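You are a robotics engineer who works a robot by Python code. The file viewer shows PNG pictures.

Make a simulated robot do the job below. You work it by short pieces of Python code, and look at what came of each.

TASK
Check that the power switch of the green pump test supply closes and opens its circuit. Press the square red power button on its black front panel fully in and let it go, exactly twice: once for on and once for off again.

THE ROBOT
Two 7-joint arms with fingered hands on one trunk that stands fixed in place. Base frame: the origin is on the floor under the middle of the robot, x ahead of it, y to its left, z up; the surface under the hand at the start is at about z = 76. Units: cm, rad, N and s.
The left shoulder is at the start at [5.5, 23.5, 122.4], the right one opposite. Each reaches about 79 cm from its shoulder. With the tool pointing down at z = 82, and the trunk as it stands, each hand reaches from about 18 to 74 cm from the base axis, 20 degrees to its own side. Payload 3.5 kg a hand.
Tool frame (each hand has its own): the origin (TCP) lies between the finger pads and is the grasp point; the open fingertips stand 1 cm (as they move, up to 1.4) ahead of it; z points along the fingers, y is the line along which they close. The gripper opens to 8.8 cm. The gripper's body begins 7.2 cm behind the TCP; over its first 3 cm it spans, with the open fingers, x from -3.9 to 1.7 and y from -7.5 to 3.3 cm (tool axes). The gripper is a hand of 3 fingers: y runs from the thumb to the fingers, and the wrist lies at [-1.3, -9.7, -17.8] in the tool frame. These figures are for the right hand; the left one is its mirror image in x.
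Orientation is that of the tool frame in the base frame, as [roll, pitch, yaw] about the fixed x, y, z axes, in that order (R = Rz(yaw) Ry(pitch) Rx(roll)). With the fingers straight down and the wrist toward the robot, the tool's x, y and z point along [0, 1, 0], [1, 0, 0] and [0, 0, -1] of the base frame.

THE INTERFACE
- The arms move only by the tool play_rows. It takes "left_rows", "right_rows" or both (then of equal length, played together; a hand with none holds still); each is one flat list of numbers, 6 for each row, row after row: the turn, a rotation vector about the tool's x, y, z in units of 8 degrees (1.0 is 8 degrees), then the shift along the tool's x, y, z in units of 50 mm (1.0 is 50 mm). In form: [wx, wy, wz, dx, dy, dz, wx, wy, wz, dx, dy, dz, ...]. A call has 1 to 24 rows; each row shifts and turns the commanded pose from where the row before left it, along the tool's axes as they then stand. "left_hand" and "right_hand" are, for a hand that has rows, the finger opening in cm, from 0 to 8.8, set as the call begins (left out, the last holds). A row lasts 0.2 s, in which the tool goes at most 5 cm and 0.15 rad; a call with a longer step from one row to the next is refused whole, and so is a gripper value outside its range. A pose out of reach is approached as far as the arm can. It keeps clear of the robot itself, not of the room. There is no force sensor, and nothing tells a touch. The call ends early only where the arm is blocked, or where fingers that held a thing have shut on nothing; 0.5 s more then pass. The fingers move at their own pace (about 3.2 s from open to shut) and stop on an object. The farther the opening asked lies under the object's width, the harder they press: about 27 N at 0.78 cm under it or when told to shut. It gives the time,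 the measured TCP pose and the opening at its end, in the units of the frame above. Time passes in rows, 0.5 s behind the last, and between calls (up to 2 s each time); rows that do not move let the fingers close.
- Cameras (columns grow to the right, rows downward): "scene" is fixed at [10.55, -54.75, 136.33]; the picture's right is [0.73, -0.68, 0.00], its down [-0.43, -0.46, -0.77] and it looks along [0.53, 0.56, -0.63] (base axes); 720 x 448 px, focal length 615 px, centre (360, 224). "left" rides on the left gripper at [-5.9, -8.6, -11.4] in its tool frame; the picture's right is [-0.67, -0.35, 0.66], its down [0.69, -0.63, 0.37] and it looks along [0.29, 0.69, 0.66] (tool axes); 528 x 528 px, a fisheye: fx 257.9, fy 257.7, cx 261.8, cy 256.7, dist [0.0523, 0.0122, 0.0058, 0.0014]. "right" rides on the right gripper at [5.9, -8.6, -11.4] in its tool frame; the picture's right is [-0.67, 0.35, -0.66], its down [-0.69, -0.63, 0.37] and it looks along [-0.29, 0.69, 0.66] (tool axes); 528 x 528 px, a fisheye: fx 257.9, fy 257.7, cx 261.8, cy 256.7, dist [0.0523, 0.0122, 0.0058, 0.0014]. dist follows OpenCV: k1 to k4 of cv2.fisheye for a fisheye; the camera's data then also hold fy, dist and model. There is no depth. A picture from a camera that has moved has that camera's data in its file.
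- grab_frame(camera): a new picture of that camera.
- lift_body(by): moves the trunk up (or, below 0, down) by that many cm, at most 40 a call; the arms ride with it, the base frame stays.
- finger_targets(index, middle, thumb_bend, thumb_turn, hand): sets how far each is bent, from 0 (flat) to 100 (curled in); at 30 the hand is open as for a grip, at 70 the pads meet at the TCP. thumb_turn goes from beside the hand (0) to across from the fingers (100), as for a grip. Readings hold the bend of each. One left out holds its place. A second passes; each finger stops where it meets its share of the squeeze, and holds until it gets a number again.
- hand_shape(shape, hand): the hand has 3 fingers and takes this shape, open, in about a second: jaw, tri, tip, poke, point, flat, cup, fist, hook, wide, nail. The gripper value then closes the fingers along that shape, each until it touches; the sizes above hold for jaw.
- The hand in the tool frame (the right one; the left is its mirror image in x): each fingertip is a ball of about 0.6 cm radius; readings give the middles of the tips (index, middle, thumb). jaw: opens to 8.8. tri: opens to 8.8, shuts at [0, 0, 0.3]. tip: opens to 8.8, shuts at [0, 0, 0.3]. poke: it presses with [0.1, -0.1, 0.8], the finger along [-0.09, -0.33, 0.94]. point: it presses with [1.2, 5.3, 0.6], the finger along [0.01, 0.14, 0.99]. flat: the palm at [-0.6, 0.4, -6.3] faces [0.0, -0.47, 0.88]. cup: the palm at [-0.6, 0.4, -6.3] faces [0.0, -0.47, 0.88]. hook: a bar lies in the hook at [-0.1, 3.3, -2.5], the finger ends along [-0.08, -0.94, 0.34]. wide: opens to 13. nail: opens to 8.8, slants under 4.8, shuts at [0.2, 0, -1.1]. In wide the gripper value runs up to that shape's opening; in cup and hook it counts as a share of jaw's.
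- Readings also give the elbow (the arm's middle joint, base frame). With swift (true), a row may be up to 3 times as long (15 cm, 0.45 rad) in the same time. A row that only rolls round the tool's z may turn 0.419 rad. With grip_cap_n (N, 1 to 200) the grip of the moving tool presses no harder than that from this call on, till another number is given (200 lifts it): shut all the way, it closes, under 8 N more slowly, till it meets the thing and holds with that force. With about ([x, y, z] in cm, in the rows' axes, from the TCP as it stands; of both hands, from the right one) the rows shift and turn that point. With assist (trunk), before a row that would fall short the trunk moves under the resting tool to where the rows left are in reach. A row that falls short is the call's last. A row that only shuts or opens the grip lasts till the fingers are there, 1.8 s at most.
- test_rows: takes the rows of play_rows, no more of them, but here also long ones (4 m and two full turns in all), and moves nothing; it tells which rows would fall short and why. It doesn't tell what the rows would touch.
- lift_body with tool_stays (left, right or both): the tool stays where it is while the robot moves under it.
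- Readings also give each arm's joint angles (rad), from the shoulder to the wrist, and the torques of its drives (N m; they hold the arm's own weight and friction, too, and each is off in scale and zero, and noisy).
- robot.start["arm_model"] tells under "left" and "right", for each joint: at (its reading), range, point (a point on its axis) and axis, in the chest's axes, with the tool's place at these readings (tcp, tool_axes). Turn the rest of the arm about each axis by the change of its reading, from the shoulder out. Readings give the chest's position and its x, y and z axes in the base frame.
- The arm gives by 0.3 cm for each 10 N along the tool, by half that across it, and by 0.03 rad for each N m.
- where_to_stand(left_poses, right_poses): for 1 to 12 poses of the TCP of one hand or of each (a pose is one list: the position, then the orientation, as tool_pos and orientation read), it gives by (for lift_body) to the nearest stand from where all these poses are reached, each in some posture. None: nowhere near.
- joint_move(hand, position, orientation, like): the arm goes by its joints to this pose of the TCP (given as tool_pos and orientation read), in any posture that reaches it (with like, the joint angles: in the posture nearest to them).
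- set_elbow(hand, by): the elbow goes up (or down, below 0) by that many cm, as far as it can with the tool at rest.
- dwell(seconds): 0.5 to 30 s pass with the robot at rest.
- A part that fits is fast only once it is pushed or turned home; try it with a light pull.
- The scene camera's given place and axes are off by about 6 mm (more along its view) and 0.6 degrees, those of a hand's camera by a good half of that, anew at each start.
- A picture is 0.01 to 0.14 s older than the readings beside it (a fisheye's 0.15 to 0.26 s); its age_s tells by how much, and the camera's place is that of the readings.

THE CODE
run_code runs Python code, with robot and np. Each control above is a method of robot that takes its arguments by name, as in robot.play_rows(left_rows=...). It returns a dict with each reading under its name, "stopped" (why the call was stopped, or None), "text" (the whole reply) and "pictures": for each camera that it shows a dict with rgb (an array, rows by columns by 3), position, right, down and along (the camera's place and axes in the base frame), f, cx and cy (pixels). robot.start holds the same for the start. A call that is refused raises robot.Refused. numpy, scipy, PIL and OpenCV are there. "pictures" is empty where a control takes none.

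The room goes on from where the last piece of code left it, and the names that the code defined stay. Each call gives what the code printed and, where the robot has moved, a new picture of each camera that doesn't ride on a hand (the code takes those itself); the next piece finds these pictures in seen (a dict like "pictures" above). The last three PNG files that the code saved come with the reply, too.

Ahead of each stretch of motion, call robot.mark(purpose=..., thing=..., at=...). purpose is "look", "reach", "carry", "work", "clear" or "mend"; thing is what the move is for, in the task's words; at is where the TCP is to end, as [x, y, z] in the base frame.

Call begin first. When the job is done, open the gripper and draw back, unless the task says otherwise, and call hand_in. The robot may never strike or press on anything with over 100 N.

Request:
begin()

```text
The code runs in /workdir/runs/start0.
clock: 0.0
left_tool_pos: [57.62, 4.16, 98.72]
left_orientation: [-3.139, 0.001, 1.572]
left_opening: 8.75
left_shape: jaw
left_bend: [30.0, 30.0, 30.0, 97.0]
left_fingertips: [[-0.45, 4.91, 0.25], [0.94, 4.97, 0.27], [-0.01, -5.0, 0.11]]
left_joint angles: [1.529, 0.637, -1.414, 1.531, 1.335, -1.44, 1.784]
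left_joint torques: [16.47, 4.84, 6.22, -0.56, -0.69, -0.35, 0.28]
left_elbow: [34.64, 30.51, 121.35]
right_tool_pos: [31.95, -33.24, 94.26]
right_orientation: [-3.141, 0.0, 1.573]
right_opening: 8.77
right_shape: jaw
right_bend: [30.0, 30.0, 30.0, 97.0]
right_fingertips: [[0.46, 4.84, 0.25], [-0.93, 4.99, 0.34], [0.02, -5.0, 0.11]]
right_joint angles: [-0.276, 1.22, 0.072, 2.515, 1.101, -1.426, 1.243]
right_joint torques: [1.49, 7.47, 3.64, 2.09, -0.16, 0.0, 0.0]
right_elbow: [-0.16, -52.35, 110.89]
trunk travel left (down, up): [-28.5, 16.9]
chest position: [-0.43, -0.12, 121.0]
chest axes: [[0.9968, -0.0001, -0.0796], [0.0002, 1.0, 0.0012], [0.0796, -0.0012, 0.9968]]
at 0 s; pictures: scene
```

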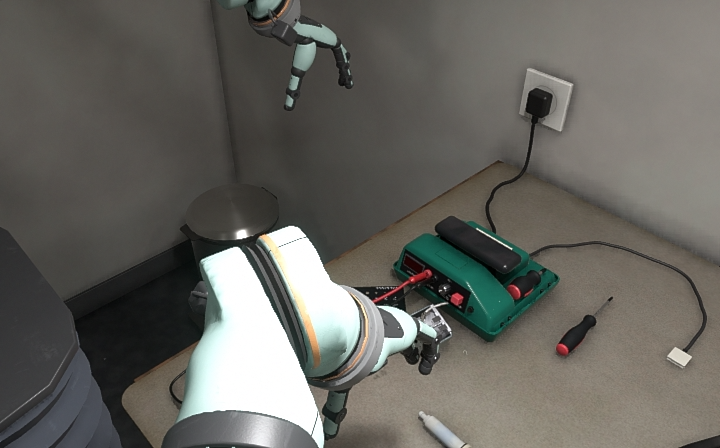

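```python
from PIL import Image
import cv2
print({k:v for k,v in robot.start.items() if k not in('pictures','text')})
P={}
for c in ['scene','left','right']:
    r=robot.grab_frame(camera=c)
    p=r['pictures'][c];P[c]=p
    print(c,{k:v for k,v in p.items() if k!='rgb'})
im=Image.fromarray(P['scene']['rgb']).crop((340,190,580,390)).resize((1200,1000),Image.LANCZOS);im.save('s.png')
Image.fromarray(P['left']['rgb']).resize((1056,1056),Image.LANCZOS).save('l.png')
Image.fromarray(P['right']['rgb']).resize((1056,1056),Image.LANCZOS).save('r.png')
```

```text
{'stopped': None, 'clock': 0.0, 'left_tool_pos': [57.62, 4.16, 98.72], 'left_orientation': [-3.139, 0.001, 1.572], 'left_opening': 8.75, 'left_shape': 'jaw', 'left_bend': [30.0, 30.0, 30.0, 97.0], 'left_fingertips': [[-0.45, 4.91, 0.25], [0.94, 4.97, 0.27], [-0.01, -5.0, 0.11]], 'left_joint angles': [1.529, 0.637, -1.414, 1.531, 1.335, -1.44, 1.784], 'left_joint torques': [16.47, 4.84, 6.22, -0.56, -0.69, -0.35, 0.28], 'left_elbow': [34.64, 30.51, 121.35], 'right_tool_pos': [31.95, -33.24, 94.26], 'right_orientation': [-3.141, 0.0, 1.573], 'right_opening': 8.77, 'right_shape': 'jaw', 'right_bend': [30.0, 30.0, 30.0, 97.0], 'right_fingertips': [[0.46, 4.84, 0.25], [-0.93, 4.99, 0.34], [0.02, -5.0, 0.11]], 'right_joint angles': [-0.276, 1.22, 0.072, 2.515, 1.101, -1.426, 1.243], 'right_joint torques': [1.49, 7.47, 3.64, 2.09, -0.16, 0.0, 0.0], 'right_elbow': [-0.16, -52.35, 110.89], 'trunk travel left (down, up)': [-28.5, 16.9], 'chest position': [-0.43, -0.12, 121.0], 'chest axes': [[0.9968, -0.0001, -0.0796], [0.0002, 1.0, 0.0012], [0.0796, -0.0012, 0.9968]], 'arm_model': {'left': {'at': [1.52856, 0.63739, -1.41389, 1.53065, 1.33535, -1.43972, 1.78373], 'range': [[-1.15192, 2.96706], [-0.40143, 2.56563], [-2.56563, 2.56563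], [0.03491, 2.51327], [-2.86234, 2.86234], [-2.86234, 2.86234], [-3.00197, 3.00197]], 'point': [[3.74, 17.44, 0.08], [5.72, 23.62, 1.9], [14.24, 26.58, 2.46], [35.07, 30.81, 3.36], [41.15, 23.46, 2.31], [48.36, 5.6, -0.31], [52.02, 5.59, -4.43]], 'axis': [[0.0005, -0.9557, -0.2944], [0.0401, -0.2941, 0.9549], [-0.9427, -0.328, -0.0615], [0.0121, 0.1503, -0.9886], [-0.3711, 0.9187, 0.1351], [-0.965, 0.1823, -0.1884], [-0.6642, 0.0006, 0.7476]], 'slides': [False, False, False, False, False, False, False], 'tcp': [59.45, 4.31, -17.26], 'tool_axes': [[-0.0005, 1.0, -0.0013], [0.9968, 0.0006, 0.0805], [0.0805, -0.0012, -0.9968]]}, 'right': {'at': [-0.27611, 1.21929, 0.07121, 2.51415, 1.1013, -1.42663, 1.2425], 'range': [[-1.15192, 2.96706], [-0.40143, 2.56563], [-2.56563, 2.56563], [0.03491, 2.51327], [-2.86234, 2.86234], [-2.86234, 2.86234], [-3.00197, 3.00197]], 'point': [[3.73, -17.16, 0.12], [3.19, -23.88, 0.2], [1.7, -32.3, -2.7], [1.05, -52.26, -10.04], [9.51, -47.75, -9.69], [23.23, -34.28, -6.83], [26.88, -34.29, -10.94]], 'axis': [[-0.0007, -0.955, 0.2966], [-0.9627, 0.0809, 0.2583], [-0.1647, -0.9325, -0.3216], [0.1458, -0.3455, 0.927], [0.706, 0.6928, 0.1472], [0.9454, -0.2777, 0.1705], [0.6637, -0.0008, -0.748]], 'slides': [False, False, False, False, False, False, False], 'tcp': [34.31, -33.04, -23.78], 'tool_axes': [[-0.0012, 1.0, -0.0021], [0.9968, 0.0014, 0.0799], [0.0799, -0.002, -0.9968]]}}}
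scene {'position': array([ 10.55, -54.75, 136.33]), 'right': array([ 0.7298, -0.6837,  0.    ]), 'down': array([-0.433 , -0.4622, -0.7739]), 'along': array([ 0.5291,  0.5648, -0.6333]), 'f': 615.4, 'cx': 360.0, 'cy': 224.0, 'age_s': 0.062}
left {'position': array([ 49.35,  -1.94, 110.16]), 'right': array([-0.3501, -0.6699, -0.6548]), 'down': array([-0.6308,  0.6854, -0.3639]), 'along': array([ 0.6926,  0.2857, -0.6624]), 'f': 257.9, 'cx': 261.8, 'cy': 256.7, 'fy': 257.7, 'dist': array([0.0523, 0.0122, 0.0058, 0.0014]), 'model': 'fisheye', 'age_s': 0.209}
right {'position': array([ 23.54, -27.53, 105.57]), 'right': array([ 0.3511, -0.6702,  0.6538]), 'down': array([-0.6289, -0.6862, -0.3656]), 'along': array([ 0.6936, -0.2828, -0.6624]), 'f': 257.9, 'cx': 261.8, 'cy': 256.7, 'fy': 257.7, 'dist': array([0.0523, 0.0122, 0.0058, 0.0014]), 'model': 'fisheye', 'age_s': 0.178}
at 0 s; pictures: s.png, l.png, r.png
```

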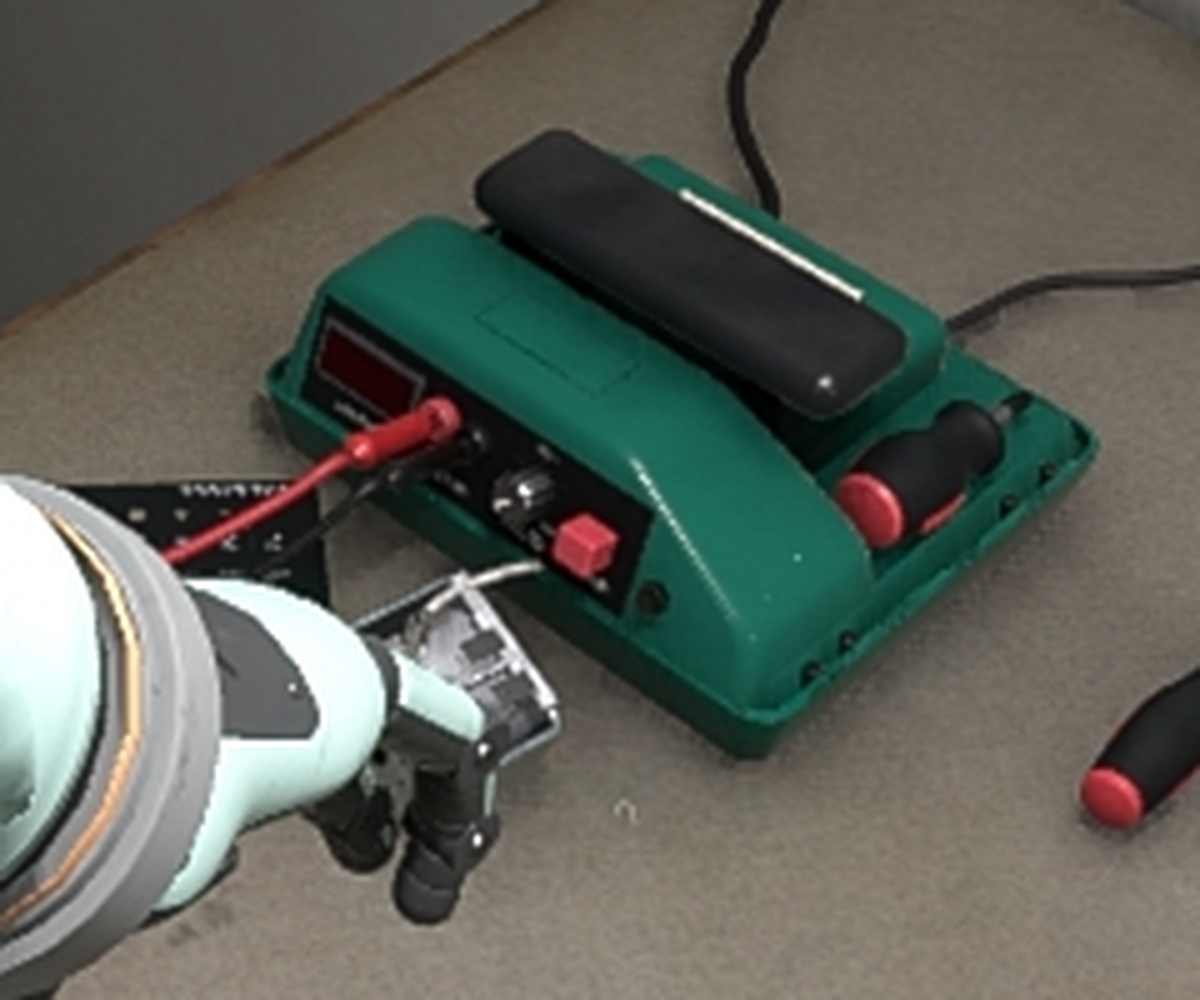

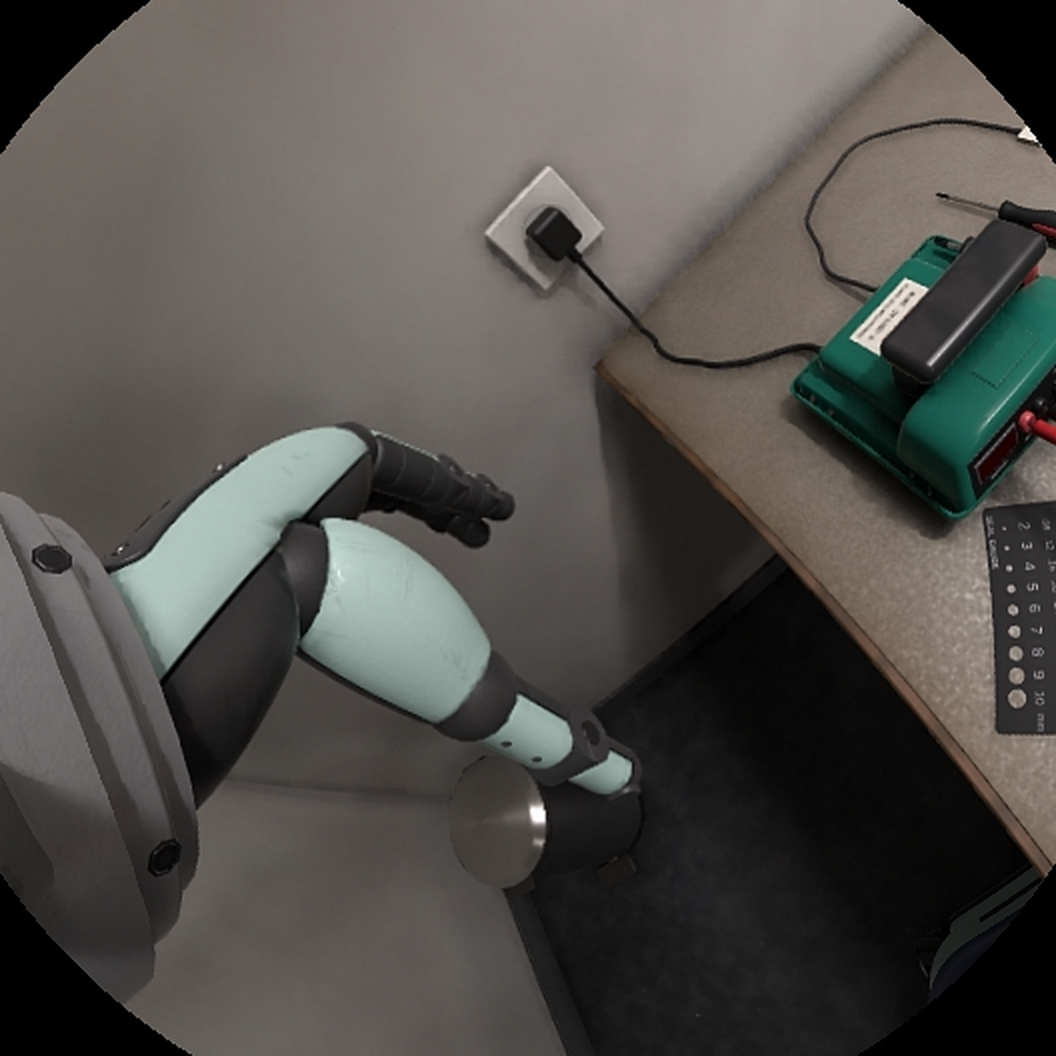

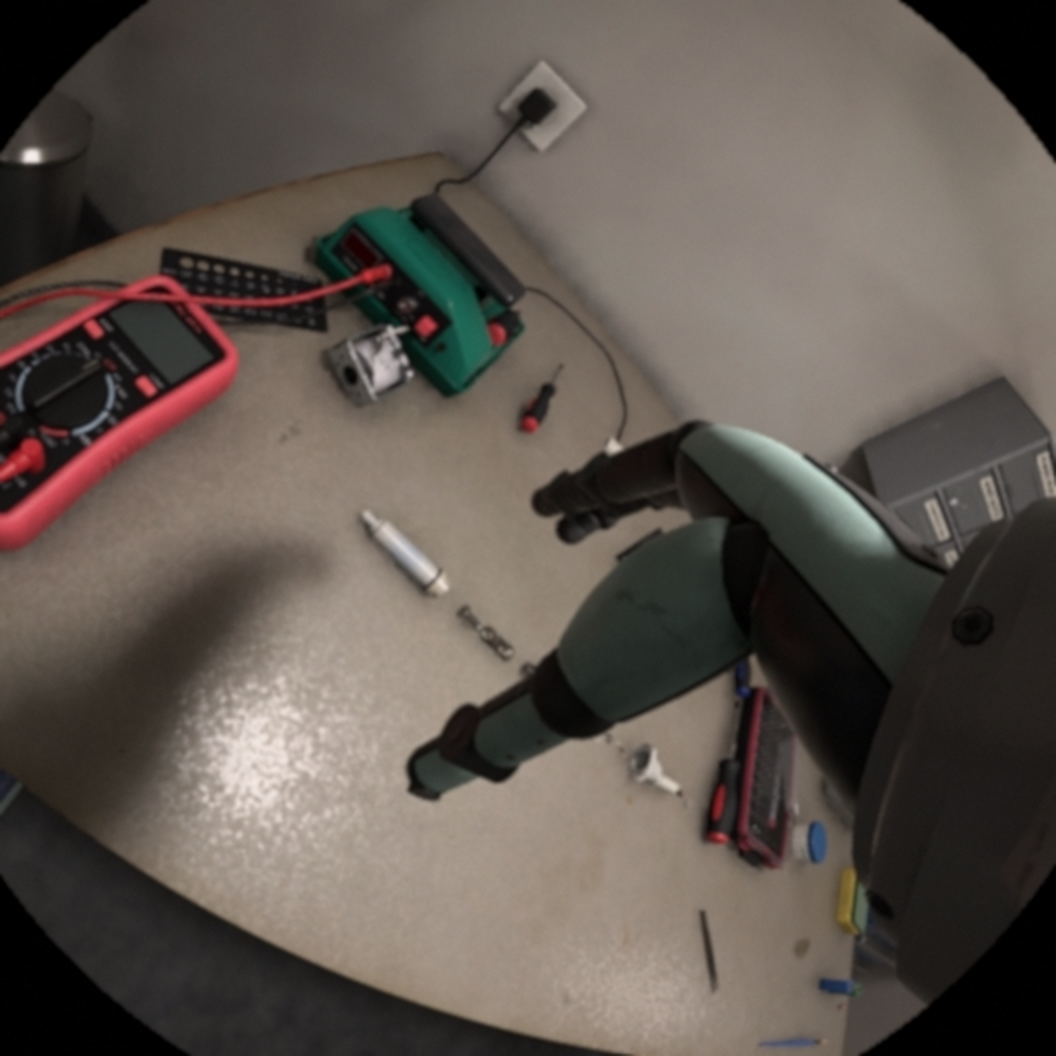

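```python
from scipy.spatial.transform import Rotation as Rot
from PIL import ImageDraw
def ray(p,u,v):
    if p.get('model')=='fisheye':
        K=np.array([[p['f'],0,p['cx']],[0,p['fy'],p['cy']],[0,0,1]])
        x=(u-p['cx'])/p['f'];y=(v-p['cy'])/p['fy'];td=np.hypot(x,y);t=td;k=p['dist']
        for i in range(30): t=td/(1+k[0]*t**2+k[1]*t**4+k[2]*t**6+k[3]*t**8)
        d=np.array([x/td*np.sin(t),y/td*np.sin(t),np.cos(t)])
    else:
        d=np.array([(u-p['cx'])/p['f'],(v-p['cy'])/p['f'],1])
    w=d[0]*np.array(p['right'])+d[1]*np.array(p['down'])+d[2]*np.array(p['along'])
    return np.array(p['position']),w/np.linalg.norm(w)
def proj(p,X):
    d=np.array(X)-p['position'];c=np.array([d@p['right'],d@p['down'],d@p['along']])
    if p.get('model')=='fisheye':
        r=np.hypot(c[0],c[1]);t=np.arctan2(r,c[2]);k=p['dist'];td=t*(1+k[0]*t**2+k[1]*t**4+k[2]*t**6+k[3]*t**8)
        return np.array([p['cx']+p['f']*td*c[0]/r,p['cy']+p['fy']*td*c[1]/r])
    return np.array([p['cx']+p['f']*c[0]/c[2],p['cy']+p['f']*c[1]/c[2]])
def tri(*rs):
    A=np.zeros((3,3));b=np.zeros(3)
    for o,d in rs:
        M=np.eye(3)-np.outer(d,d);A+=M;b+=M@o
    X=np.linalg.solve(A,b)
    return X,[round(float(np.linalg.norm(np.cross(X-o,d))),2) for o,d in rs]
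def onz(p,u,v,z):
    o,d=ray(p,u,v);return o+d*(z-o[2])/d[2]
def zoom(p,box,name,s=8,grid=10,pts=(),gamma=1.0):
    a=p['rgb']
    a=(255*(a/255.)**gamma).astype(np.uint8)
    im=Image.fromarray(a).crop(box);im=im.resize((im.width*s,im.height*s),Image.BICUBIC);d=ImageDraw.Draw(im)
    for u in range((box[0]//grid+1)*grid,box[2],grid):
        x=(u+.5-box[0])*s;d.line([x,0,x,8],fill='yellow');d.text((x+2,8),str(u),fill='yellow')
        for v in range((box[1]//grid+1)*grid,box[3],grid):
            y=(v+.5-box[1])*s;d.ellipse([x-1,y-1,x+1,y+1],fill='yellow')
    for v in range((box[1]//grid+1)*grid,box[3],grid):
        y=(v+.5-box[1])*s;d.line([0,y,8,y],fill='yellow');d.text((10,y-4),str(v),fill='yellow')
    for q in pts:
        x=(q[0]+.5-box[0])*s;y=(q[1]+.5-box[1])*s;d.ellipse([x-4,y-4,x+4,y+4],outline='cyan')
    im.save(name)
def avg(c,n=6):
    ps=[robot.grab_frame(camera=c)['pictures'][c] for i in range(n)]
    p=dict(ps[-1]);p['rgb']=np.mean([q['rgb'] for q in ps],axis=0).round().astype(np.uint8);return p
for c in P:P[c]=avg(c)
zoom(P['scene'],(385,235,505,350),'s.png',10,gamma=.7)
zoom(P['right'],(145,90,270,210),'r.png',9,gamma=.7)
zoom(P['left'],(385,100,528,275),'l.png',7,gamma=.7)
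```

```text
at 0 s; pictures: s.png, r.png, l.png
```

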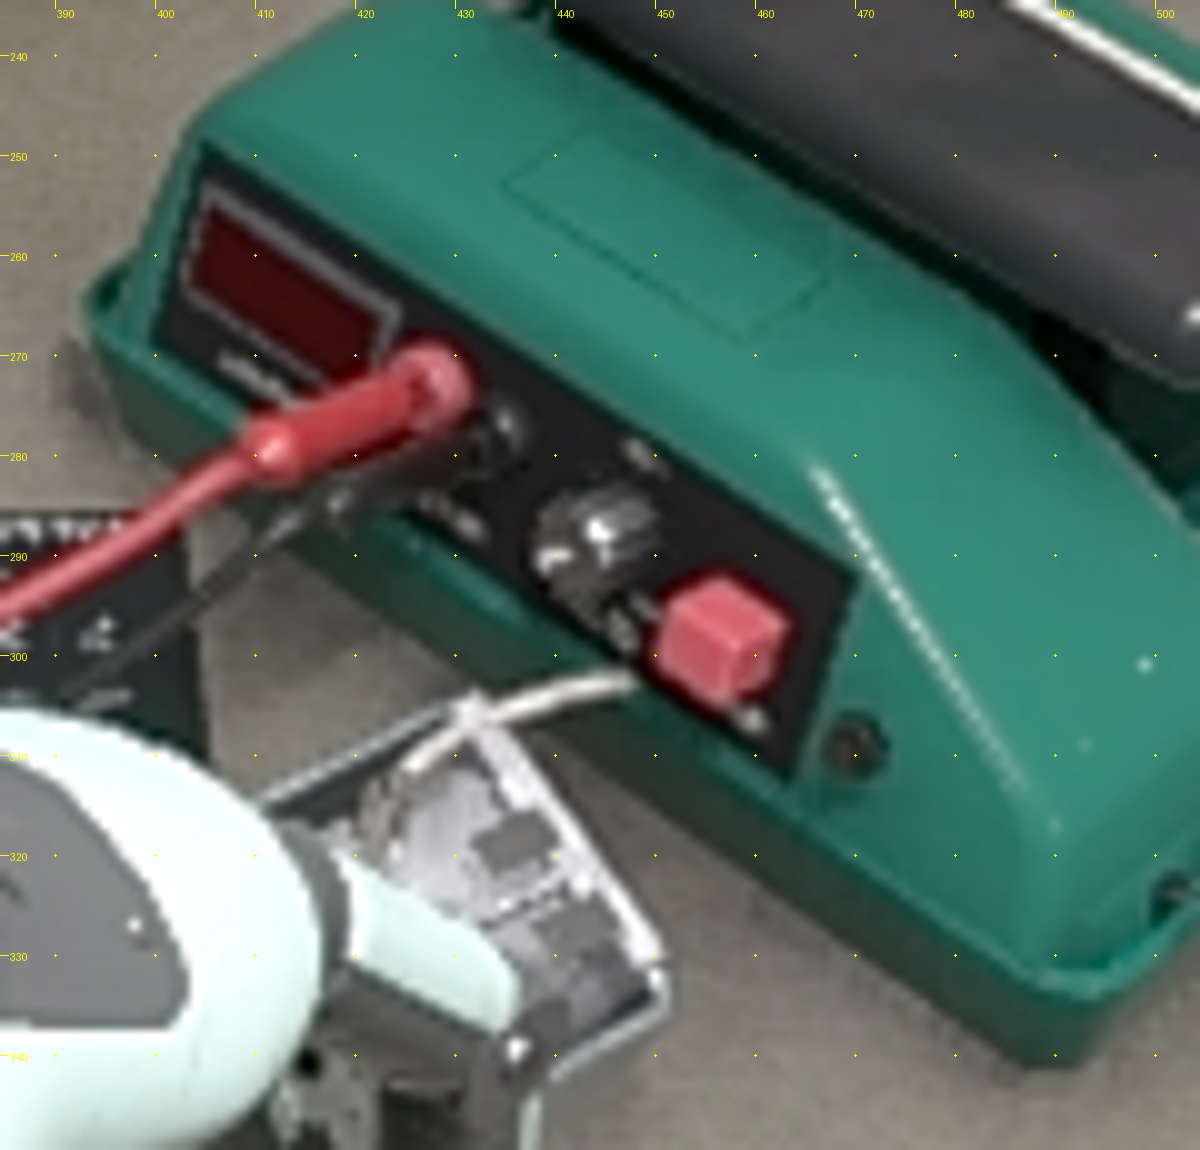

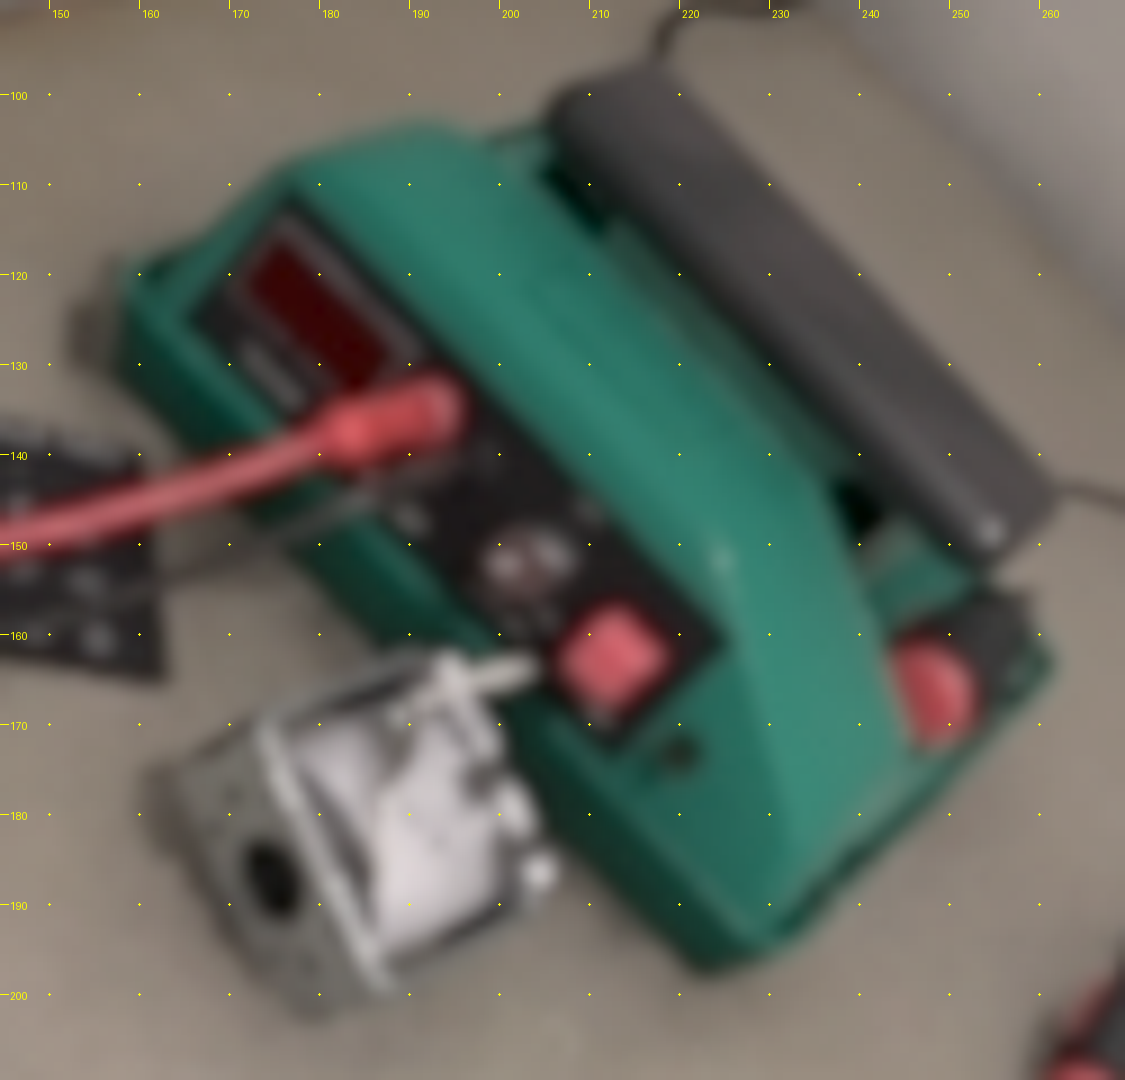

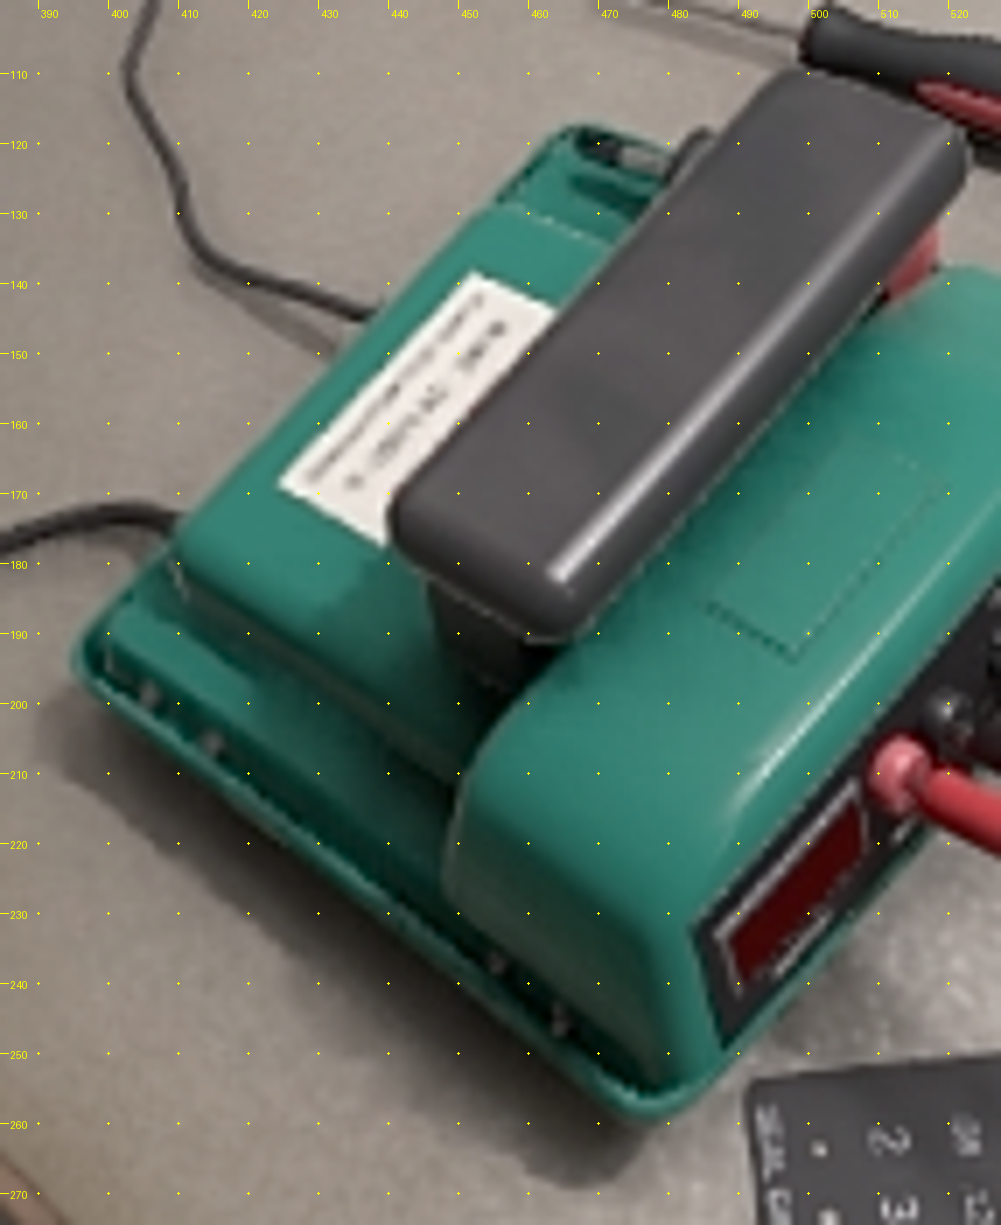

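```python
S,Rr,L=P['scene'],P['right'],P['left']
np.set_printoptions(precision=3,suppress=True)
F={'TL':[(404.8,248.6),(176.8,111),(483.5,232.5)],
'BL':[(399.6,268.7),(165,124.8),(488,249)],
'TR':[(470.6,292),(225.5,161),None],
'BR':[(463.6,312.6),(212,173.6),None],
'btn':[(453.7,300.3),(211.5,163.3),None],
'screw':[(470,309),(220,173),None],
'plugend':[(411.5,279.3),(182.5,138),None],
'jack':[(428,272.5),(192.5,135),(512.5,209.5)],
'dispTL':[(405.9,254.7),(175.3,115.3),(488.5,234)],
'dispBL':[(403.4,263),(171.3,121.3),(490.5,240.5)],
'sdend':[(513.5,291.5),(248.3,166.5),None],
'wire':[(447.7,302.7),(204,163.5),None],
'pumpc1':[(431.5,305),(194.5,163),None],
'pumpc2':[(450,331),(204.5,186.5),None],
}
X={}
for k,v in F.items():
    rs=[ray(p,*q) for p,q in zip((S,Rr,L),v) if q]
    X[k],e=tri(*rs);print(k,X[k],e, tri(*rs[:2])[0])
print(onz(S,489,341,76),onz(Rr,223,197.5,76))
print(onz(S,404.5,285.5,76),onz(Rr,163,165.5,76),onz(L,491,254,76))
for k in range(3):
    R=Rot.from_euler('xyz',robot.start['right_orientation']).as_matrix()
    t=np.array(robot.start['right_tool_pos'])+R@robot.start['right_fingertips'][k]
    print(t,proj(S,t),proj(Rr,t))
    R=Rot.from_euler('xyz',robot.start['left_orientation']).as_matrix()
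    t=np.array(robot.start['left_tool_pos'])+R@robot.start['left_fingertips'][k]
    print('L',t,proj(S,t),proj(L,t))
```

```text
TL [ 57.696 -13.234  81.406] [0.42, 0.39, 0.05] [ 57.175 -13.549  81.85 ]
BL [ 56.862 -13.194  78.331] [0.53, 0.51, 0.03] [ 56.429 -13.465  78.748]
TR [ 57.662 -24.56   81.468] [0.37, 0.37] [ 57.662 -24.56   81.468]
BR [ 57.029 -24.442  78.174] [0.43, 0.43] [ 57.029 -24.442  78.174]
btn [ 55.948 -23.406  80.405] [0.42, 0.42] [ 55.948 -23.406  80.405]
screw [ 56.999 -25.312  79.504] [0.4, 0.4] [ 56.999 -25.312  79.504]
plugend [ 53.959 -17.909  81.411] [0.38, 0.38] [ 53.959 -17.909  81.411]
jack [ 57.257 -17.89   80.559] [0.47, 0.46, 0.03] [ 56.97  -18.04   80.821]
dispTL [ 57.363 -13.666  80.84 ] [0.47, 0.46, 0.02] [ 57.177 -13.776  81.002]
dispBL [ 57.009 -13.713  79.63 ] [0.5, 0.48, 0.04] [ 56.494 -14.035  80.115]
sdend [ 62.405 -27.717  80.771] [0.49, 0.49] [ 62.405 -27.717  80.771]
wire [ 55.984 -22.528  79.277] [0.43, 0.43] [ 55.984 -22.528  79.277]
pumpc1 [ 53.741 -21.727  79.844] [0.42, 0.42] [ 53.741 -21.727  79.844]
pumpc2 [ 53.435 -25.276  78.211] [0.44, 0.44] [ 53.435 -25.276  78.211]
[ 56.913 -28.961  76.   ] [ 57.921 -28.349  76.   ]
[ 56.275 -14.92   76.   ] [ 52.941 -17.915  76.   ] [ 56.739 -13.754  76.   ]
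[ 36.789 -32.769  94.007] [407.759 354.18 ] [270.283 249.54 ]
L [62.53   3.716 98.458] [345.159  76.75 ] [251.482 254.207]
[ 36.942 -34.159  93.917] [420.805 363.362] [282.641 261.884]
L [62.588  5.106 98.436] [338.756  73.487] [239.023 266.803]
[ 26.95  -33.231  94.153] [324.482 425.849] [211.194 379.511]
L [52.62   4.144 98.623] [285.881  98.013] [309.401 385.197]
at 0 s; pictures: none, as the robot has not moved
```

```python
def sheet(p,centers,name,h=20,s=8,cols=4,gamma=.7,pts=()):
    ims=[]
    for (u,v) in centers:
        zoom(p,(u-h,v-h,u+h,v+h),'/tmp/t.png',s,10,pts,gamma);ims.append(Image.open('/tmp/t.png').copy())
    w=2*h*s;rows=(len(ims)+cols-1)//cols
    o=Image.new('RGB',(cols*(w+4),rows*(w+4)))
    for i,m in enumerate(ims):o.paste(m,((i%cols)*(w+4),(i//cols)*(w+4)))
    o.save(name)
def tips(r,h):
    R=Rot.from_euler('xyz',r[h+'_orientation']).as_matrix()
    return [np.array(r[h+'_tool_pos'])+R@t for t in r[h+'_fingertips']]
TT=tips(robot.start,'right')+tips(robot.start,'left')
sheet(S,[(530,78),(565,88),(525,112),(558,125),(500,165),(608,302),(679,357),(563,348),(420,362),(328,428),(343,78),(288,100)],'s.png',pts=[proj(S,t) for t in TT])
sheet(Rr,[(265,42),(280,62),(222,80),(280,187),(306,222),(265,212),(277,255),(212,388)],'r.png',pts=[proj(Rr,t) for t in TT[:3]])
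sheet(L,[(260,100),(287,130),(300,183),(472,98),(508,67),(245,258),(310,385)],'l.png',pts=[proj(L,t) for t in TT[3:]])
for n in 'srl':Image.open(n+'.png').save(n+'2.png')
```

```text
at 0 s; pictures: s2.png, r2.png, l2.png
```

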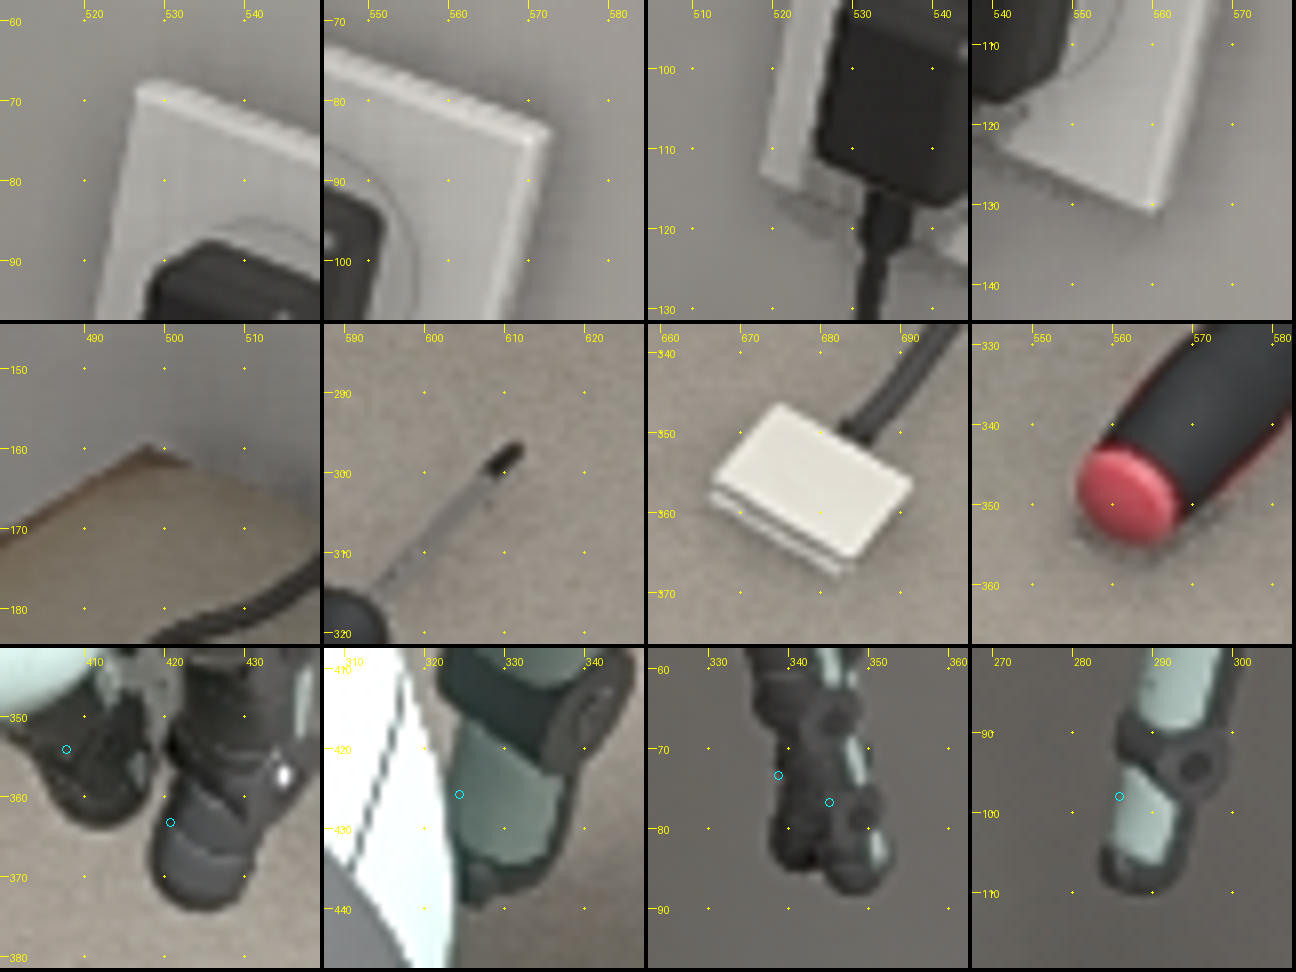

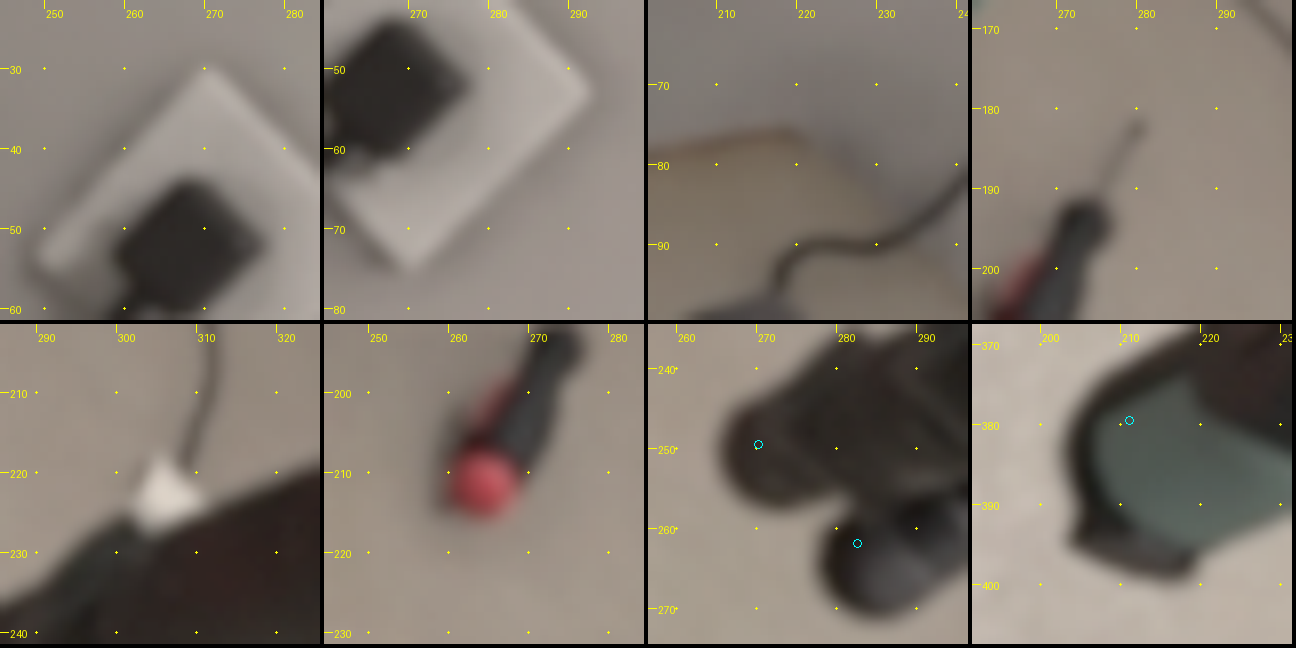

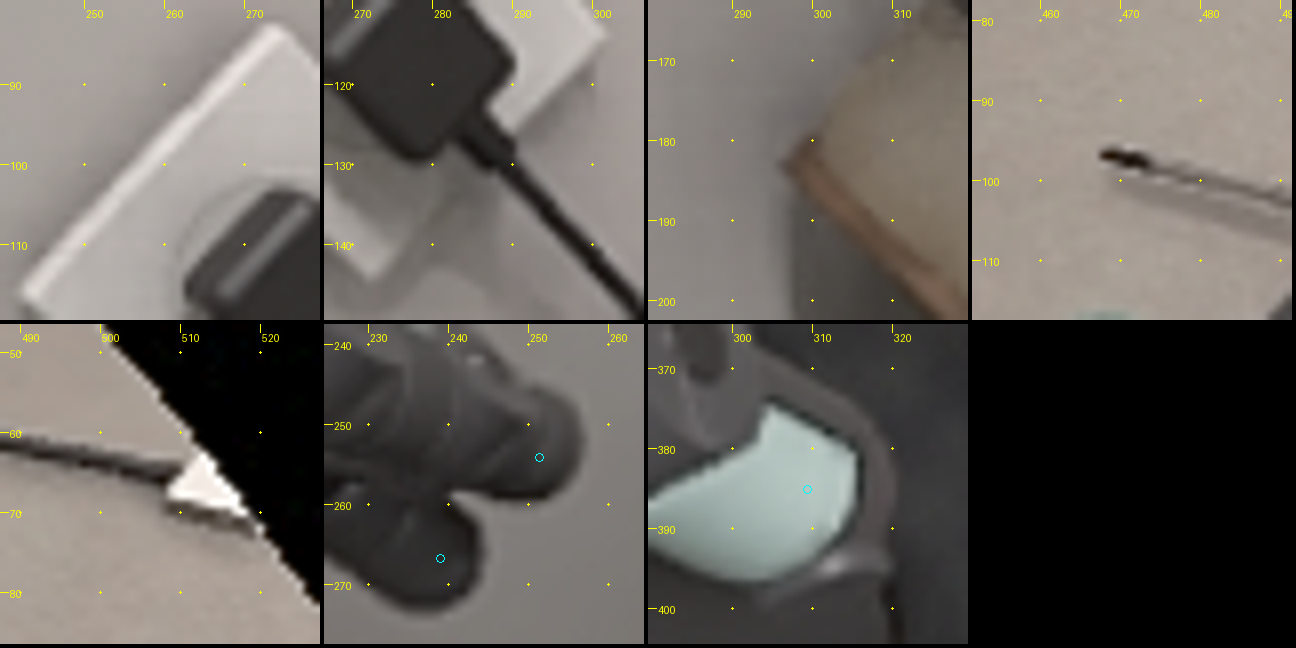

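```python
from scipy.optimize import least_squares
F.update({'sTL':[(527,69.5),(270.3,30.2),(242.5,116.5)],
'sTR':[(570.3,85),(292.6,53.3),(274,82.8)],
'sBR':[(560.6,131.4),(270.3,75.6),(301.8,113.5)],
'sBL':[(518.3,113.3),(248.8,53.3),(272.4,144.7)],
'tcorner':[(498,159.7),(219.5,75),(296.5,183)],
'sdtip':[(610,298.3),(279.8,182.6),(470.6,97.3)],
'conn':[(675,346.3),(305.6,217.8),(508,67.8)],
'sdcap':[(561.5,349),(264.3,211.6),None]})
def corr(p,e):
    q=dict(p);M=np.array([p['right'],p['down'],p['along']]).T
    M2=M@Rot.from_rotvec(e[3:]).as_matrix()
    q['position']=np.array(p['position'])+M@e[:3];q['right'],q['down'],q['along']=M2.T
    return q
views={'S0':('scene',S),'R0':('right',Rr),'L0':('left',L)}
obs=[]
for k,v in F.items():
    for n,q in zip(('S0','R0','L0'),v):
        if q:obs.append((k,n,q,0.7 if k not in('sdend','pumpc2','jack','plugend') else 1.5))
known=[(TT[0],'S0',(412,358),1),(TT[1],'S0',(424.5,368.3),1),(TT[3],'S0',(348.3,84),1),(TT[4],'S0',(341.8,81),1),(TT[5],'S0',(288.5,105.5),1.5),
(TT[0],'R0',(272.5,250.7),1.2),(TT[1],'R0',(285,264),1.2),(TT[3],'L0',(250,252.5),1.2),(TT[4],'L0',(237.3,266.3),1.2)]
cams=['scene','right','left']
def BA(verbose=True):
    global E,X
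    names=sorted({o[0] for o in obs if sum(1 for b in obs if b[0]==o[0])>1})
    x0=[tri(*[ray(views[o[1]][1],*o[2]) for o in obs if o[0]==n])[0] for n in names]
    def res(x):
        e={c:x[6*i:6*i+6] for i,c in enumerate(cams)};pts=dict(zip(names,x[18:].reshape(-1,3)))
        V={n:corr(p,e[c]) for n,(c,p) in views.items()}
        r=[(proj(V[n],pts[k])-q)/s for k,n,q,s in obs if k in pts]+[(proj(V[n],t)-q)/s for t,n,q,s in known]
        r+=[e['scene']/[.4,.4,.7,.007,.007,.007],e['right']/[.22,.22,.35,.004,.004,.004],e['left']/[.22,.22,.35,.004,.004,.004]]
        return np.concatenate(r)
    s=least_squares(res,np.r_[np.zeros(18),np.ravel(x0)],loss='soft_l1',f_scale=2,x_scale='jac')
    E={c:s.x[6*i:6*i+6] for i,c in enumerate(cams)};X=dict(zip(names,s.x[18:].reshape(-1,3)))
    if verbose:
        print(E,s.cost)
        for n in names:print(n,X[n],[(o[1],tuple(np.round(proj(corr(views[o[1]][1],E[views[o[1]][0]]),X[n])-o[2],1).tolist())) for o in obs if o[0]==n])
        for t,n,q,sg in known:print(n,proj(corr(views[n][1],E[views[n][0]]),t)-q)
BA()
A=np.array([X[k] for k in['TL','TR','BL','BR']]);print(np.linalg.svd(A-A.mean(0))[2])
```

```text
{'scene': array([-0.332,  0.278, -0.436,  0.014, -0.001, -0.002]), 'right': array([-0.129, -0.156,  0.089, -0.003, -0.002, -0.001]), 'left': array([ 0.081,  0.059,  0.158, -0.001,  0.002,  0.001])} 8.649204746668364
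BL [ 56.715 -12.941  78.753] [('S0', (0.1, -0.2)), ('R0', (-0.1, 0.2)), ('L0', (0.0, 0.1))]
BR [ 56.909 -24.121  78.531] [('S0', (0.0, -0.1)), ('R0', (-0.0, 0.1))]
TL [ 57.547 -12.965  81.811] [('S0', (0.3, 0.5)), ('R0', (-0.0, -0.7)), ('L0', (0.0, 0.1))]
TR [ 57.658 -24.201  81.712] [('S0', (0.0, 0.3)), ('R0', (0.1, -0.3))]
btn [ 55.874 -23.078  80.705] [('S0', (-0.0, -0.1)), ('R0', (-0.0, 0.1))]
conn [ 73.779 -44.711  76.161] [('S0', (-0.1, 0.1)), ('R0', (-0.1, -0.0)), ('L0', (-0.1, -0.2))]
dispBL [ 56.867 -13.445  80.028] [('S0', (0.2, -0.1)), ('R0', (-0.2, -0.0)), ('L0', (0.0, -0.0))]
dispTL [ 57.216 -13.406  81.237] [('S0', (-0.4, 0.3)), ('R0', (0.4, -0.1)), ('L0', (-0.1, -0.1))]
jack [ 57.13  -17.584  80.903] [('S0', (-0.1, 0.0)), ('R0', (-0.3, 0.0)), ('L0', (-0.0, -0.2))]
plugend [ 53.941 -17.564  81.677] [('S0', (0.1, 0.3)), ('R0', (0.0, -0.4))]
pumpc1 [ 53.583 -21.441  80.237] [('S0', (-0.0, -0.1)), ('R0', (-0.0, 0.1))]
pumpc2 [ 53.203 -24.998  78.672] [('S0', (0.0, -0.4)), ('R0', (-0.2, 0.5))]
sBL [93.995 -4.61  85.712] [('S0', (-0.1, 0.0)), ('R0', (0.2, 0.1)), ('L0', (-0.0, 0.0))]
sBR [ 94.15  -12.885  85.623] [('S0', (0.1, -0.1)), ('R0', (-0.0, -0.1)), ('L0', (0.1, 0.1))]
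sTL [94.059 -4.695 93.818] [('S0', (-0.1, -0.7)), ('R0', (-0.2, 0.4)), ('L0', (0.4, 0.1))]
sTR [ 94.039 -12.774  93.856] [('S0', (0.2, -0.2)), ('R0', (-0.5, -0.2)), ('L0', (0.2, -0.1))]
screw [ 56.908 -24.979  79.826] [('S0', (-0.0, 0.1)), ('R0', (0.0, -0.1))]
sdcap [ 62.227 -35.479  77.021] [('S0', (0.0, -0.1)), ('R0', (-0.1, 0.2))]
sdend [ 62.518 -27.342  80.897] [('S0', (-0.0, -0.3)), ('R0', (-0.1, 0.4))]
sdtip [ 75.389 -34.826  76.252] [('S0', (-0.1, 0.1)), ('R0', (0.3, 0.0)), ('L0', (-0.1, 0.0))]
tcorner [93.554 -2.386 75.504] [('S0', (-0.3, 0.0)), ('R0', (0.3, 0.4)), ('L0', (-0.2, -0.0))]
wire [ 55.883 -22.211  79.615] [('S0', (-0.0, -0.1)), ('R0', (-0.0, 0.1))]
S0 [-0.538  0.796]
S0 [-0.023 -0.369]
S0 [0.031 0.324]
S0 [0.165 0.098]
S0 [ 1.155 -0.34 ]
R0 [0.041 0.284]
R0 [-0.125 -0.668]
L0 [-0.192  0.634]
L0 [-0.014 -0.435]
[[-0.014  1.     0.014]
 [ 0.245 -0.01   0.969]
 [ 0.969  0.017 -0.245]]
at 0 s; pictures: none, as the robot has not moved
```

```python
AM=robot.start['arm_model']['right']
st=robot.start
def fk(q,r=st):
    C=np.array(r['chest axes']).T;c=np.array(r['chest position'])
    R=np.eye(3);t=np.zeros(3);pts=[]
    for i in range(7):
        p=np.array(AM['point'][i]);a=np.array(AM['axis'][i]);a=a/np.linalg.norm(a)
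        pts.append(c+C@(R@p+t))
        Ri=Rot.from_rotvec(a*(q[i]-AM['at'][i])).as_matrix()
        t=t+R@(p-Ri@p);R=R@Ri
    return c+C@(R@AM['tcp']+t),C@R@np.array(AM['tool_axes']).T,np.array(pts)
q0=np.array(st['right_joint angles'])
print(fk(q0))
lo,hi=np.array(AM['range']).T
def ik(p,R,q):
    def res(x):
        a,b,_=fk(x);return np.r_[a-p,30*Rot.from_matrix(R.T@b).as_rotvec(),0.3*(x-q)]
    s=least_squares(res,np.clip(q,lo+1e-3,hi-1e-3),bounds=(lo,hi));return s.x,np.linalg.norm(s.fun[:6])
B=X['btn'].copy();nrm=np.array([.969,.015,-.245]);nrm/=np.linalg.norm(nrm)
fd=np.array([-.09,-.33,.94]);fd/=np.linalg.norm(fd);tipP=np.array([.1,-.1,.8])
def ori(pitch,yaw,roll,fd=fd):
    # finger along d ; roll 0: tool y up, 90: tool y to the right, 180: down
    pitch,yaw,roll=np.radians([pitch,yaw,roll])
    d=np.array([np.cos(pitch)*np.cos(yaw),np.cos(pitch)*np.sin(yaw),-np.sin(pitch)])
    up=np.array([0,0,1.])-d*d[2];up/=np.linalg.norm(up);y=Rot.from_rotvec(d*roll).apply(up)
    ty=np.array([0,1.,0])-fd*fd[1];ty/=np.linalg.norm(ty)
    return np.array([np.cross(y,d),y,d]).T@np.array([np.cross(ty,fd),ty,fd])
def pose(r):return np.array(r['right_tool_pos']),Rot.from_euler('xyz',r['right_orientation']).as_matrix()
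def torows(p,R,poses):
    rows=[]
    for p2,R2 in poses:
        rows+=list(Rot.from_matrix(R.T@R2).as_rotvec()/np.radians(8))+list(R.T@(p2-p)/5);p,R=p2,R2
    return [float(v) for v in rows]
p0,R0=pose(st)
def segd(a,b,c,d):
    t=np.linspace(0,1,60)[:,None];return np.linalg.norm((a+t*(b-a))[:,None]-(c+t*(d-c))[None],axis=2).min()
for nm,f_,t_ in(('poke',fd,tipP),('point',np.array([.01,.14,.99]),np.array([1.2,5.3,.6]))):
  for pit,yaw,roll in[(35,10,90),(30,10,120),(30,10,135),(30,5,150),(28,0,165),(28,0,180)]:
    R=ori(pit,yaw,roll,f_/np.linalg.norm(f_));p=B-R@t_
    rv=Rot.from_matrix(R0.T@R).as_rotvec();q=q0
    for s in np.linspace(0,1,13)[1:]:q,e=ik(p0+s*(p-p0),R0@Rot.from_rotvec(rv*s).as_matrix(),q)
    pts=fk(q)[2]
    print(nm,pit,yaw,roll,'turn',round(np.degrees(np.linalg.norm(rv))),'q',q.round(2),round(e,2),'elbow',pts[3].round(),'wrist',pts[5].round(),'cam',(p+R@[5.9,-8.6,-11.4]).round(),'los',round(segd(B,S['position'],pts[3],pts[5]),1))
```

```text
(array([ 31.889, -33.119,  94.573]), array([[-0.002,  1.   ,  0.002],
       [ 1.   ,  0.002, -0.001],
       [-0.001,  0.002, -1.   ]]), array([[  3.294, -17.281, 120.802],
       [  2.761, -24.001, 120.917],
       [  1.046, -32.419, 118.14 ],
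       [ -0.184, -52.376, 110.867],
       [  8.274, -47.861, 110.554],
       [ 22.168, -34.384, 112.335],
       [ 25.486, -34.387, 107.953]]))
poke 35 10 90 turn 105 q [ 0.32 -0.27  0.05  1.2  -1.32 -1.16  3.  ] 0.04 elbow [ 13. -15.  93.] wrist [ 40. -11.  86.] cam [ 49. -12.  90.] los 19.3
poke 30 10 120 turn 128 q [ 0.45 -0.4   0.28  1.29 -0.95 -1.3   3.  ] 0.46 elbow [ 15. -12.  95.] wrist [ 44. -11.  92.] cam [ 52. -15.  94.] los 18.2
poke 30 10 135 turn 139 q [ 0.53 -0.4   0.37  1.33 -0.68 -1.47  3.  ] 0.98 elbow [ 17. -12.  96.] wrist [ 46. -13.  95.] cam [ 53. -18.  96.] los 16.8
poke 30 5 150 turn 154 q [ 0.71 -0.4   0.64  1.31 -0.5  -1.58  3.  ] 3.74 elbow [ 20. -12.  98.] wrist [ 49. -17.  98.] cam [ 54. -21.  96.] los 13.9
poke 28 0 165 turn 171 q [ 1.71 -0.4   2.47  1.27 -1.68 -0.79  2.88] 0.04 elbow [ 29.  -6. 117.] wrist [ 50. -16. 100.] cam [ 54. -24.  96.] los 15.5
poke 28 0 180 turn 178 q [ 0.89  0.64 -0.92  1.3   1.43 -1.71 -1.83] 0.0 elbow [ 27. -36. 106.] wrist [ 50. -20. 101.] cam [ 53. -28.  96.] los 5.5
point 35 10 90 turn 91 q [ 0.16 -0.02 -0.25  1.58 -0.5  -1.08  2.5 ] 0.0 elbow [  9. -23.  91.] wrist [ 36. -14.  90.] cam [ 45. -13.  93.] los 18.7
point 30 10 120 turn 118 q [ 0.23 -0.09 -0.14  1.62 -0.24 -1.27  2.8 ] 0.0 elbow [ 11. -20.  92.] wrist [ 39. -14.  94.] cam [ 48. -16.  96.] los 17.5
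point 30 10 135 turn 131 q [ 0.29 -0.08 -0.1   1.64 -0.02 -1.42  2.97] 0.0 elbow [ 12. -21.  92.] wrist [ 40. -15.  97.] cam [ 49. -19.  98.] los 16.2
point 30 5 150 turn 149 q [ 0.39 -0.29  0.18  1.61 -0.06 -1.46  3.  ] 0.0 elbow [ 14. -15.  94.] wrist [ 42. -16.  99.] cam [ 50. -22.  99.] los 15.6
point 28 0 165 turn 166 q [ 0.48 -0.4   0.45  1.62 -0.02 -1.42  3.  ] 1.64 elbow [ 16. -12.  96.] wrist [ 43. -19. 100.] cam [ 50. -25.  99.] los 12.9
point 28 0 180 turn 180 q [ 0.59 -0.4   0.68  1.59  0.17 -1.47  3.  ] 3.24 elbow [ 18. -12.  97.] wrist [ 44. -24. 100.] cam [ 49. -28.  98.] los 8.9
at 0 s; pictures: none, as the robot has not moved
```

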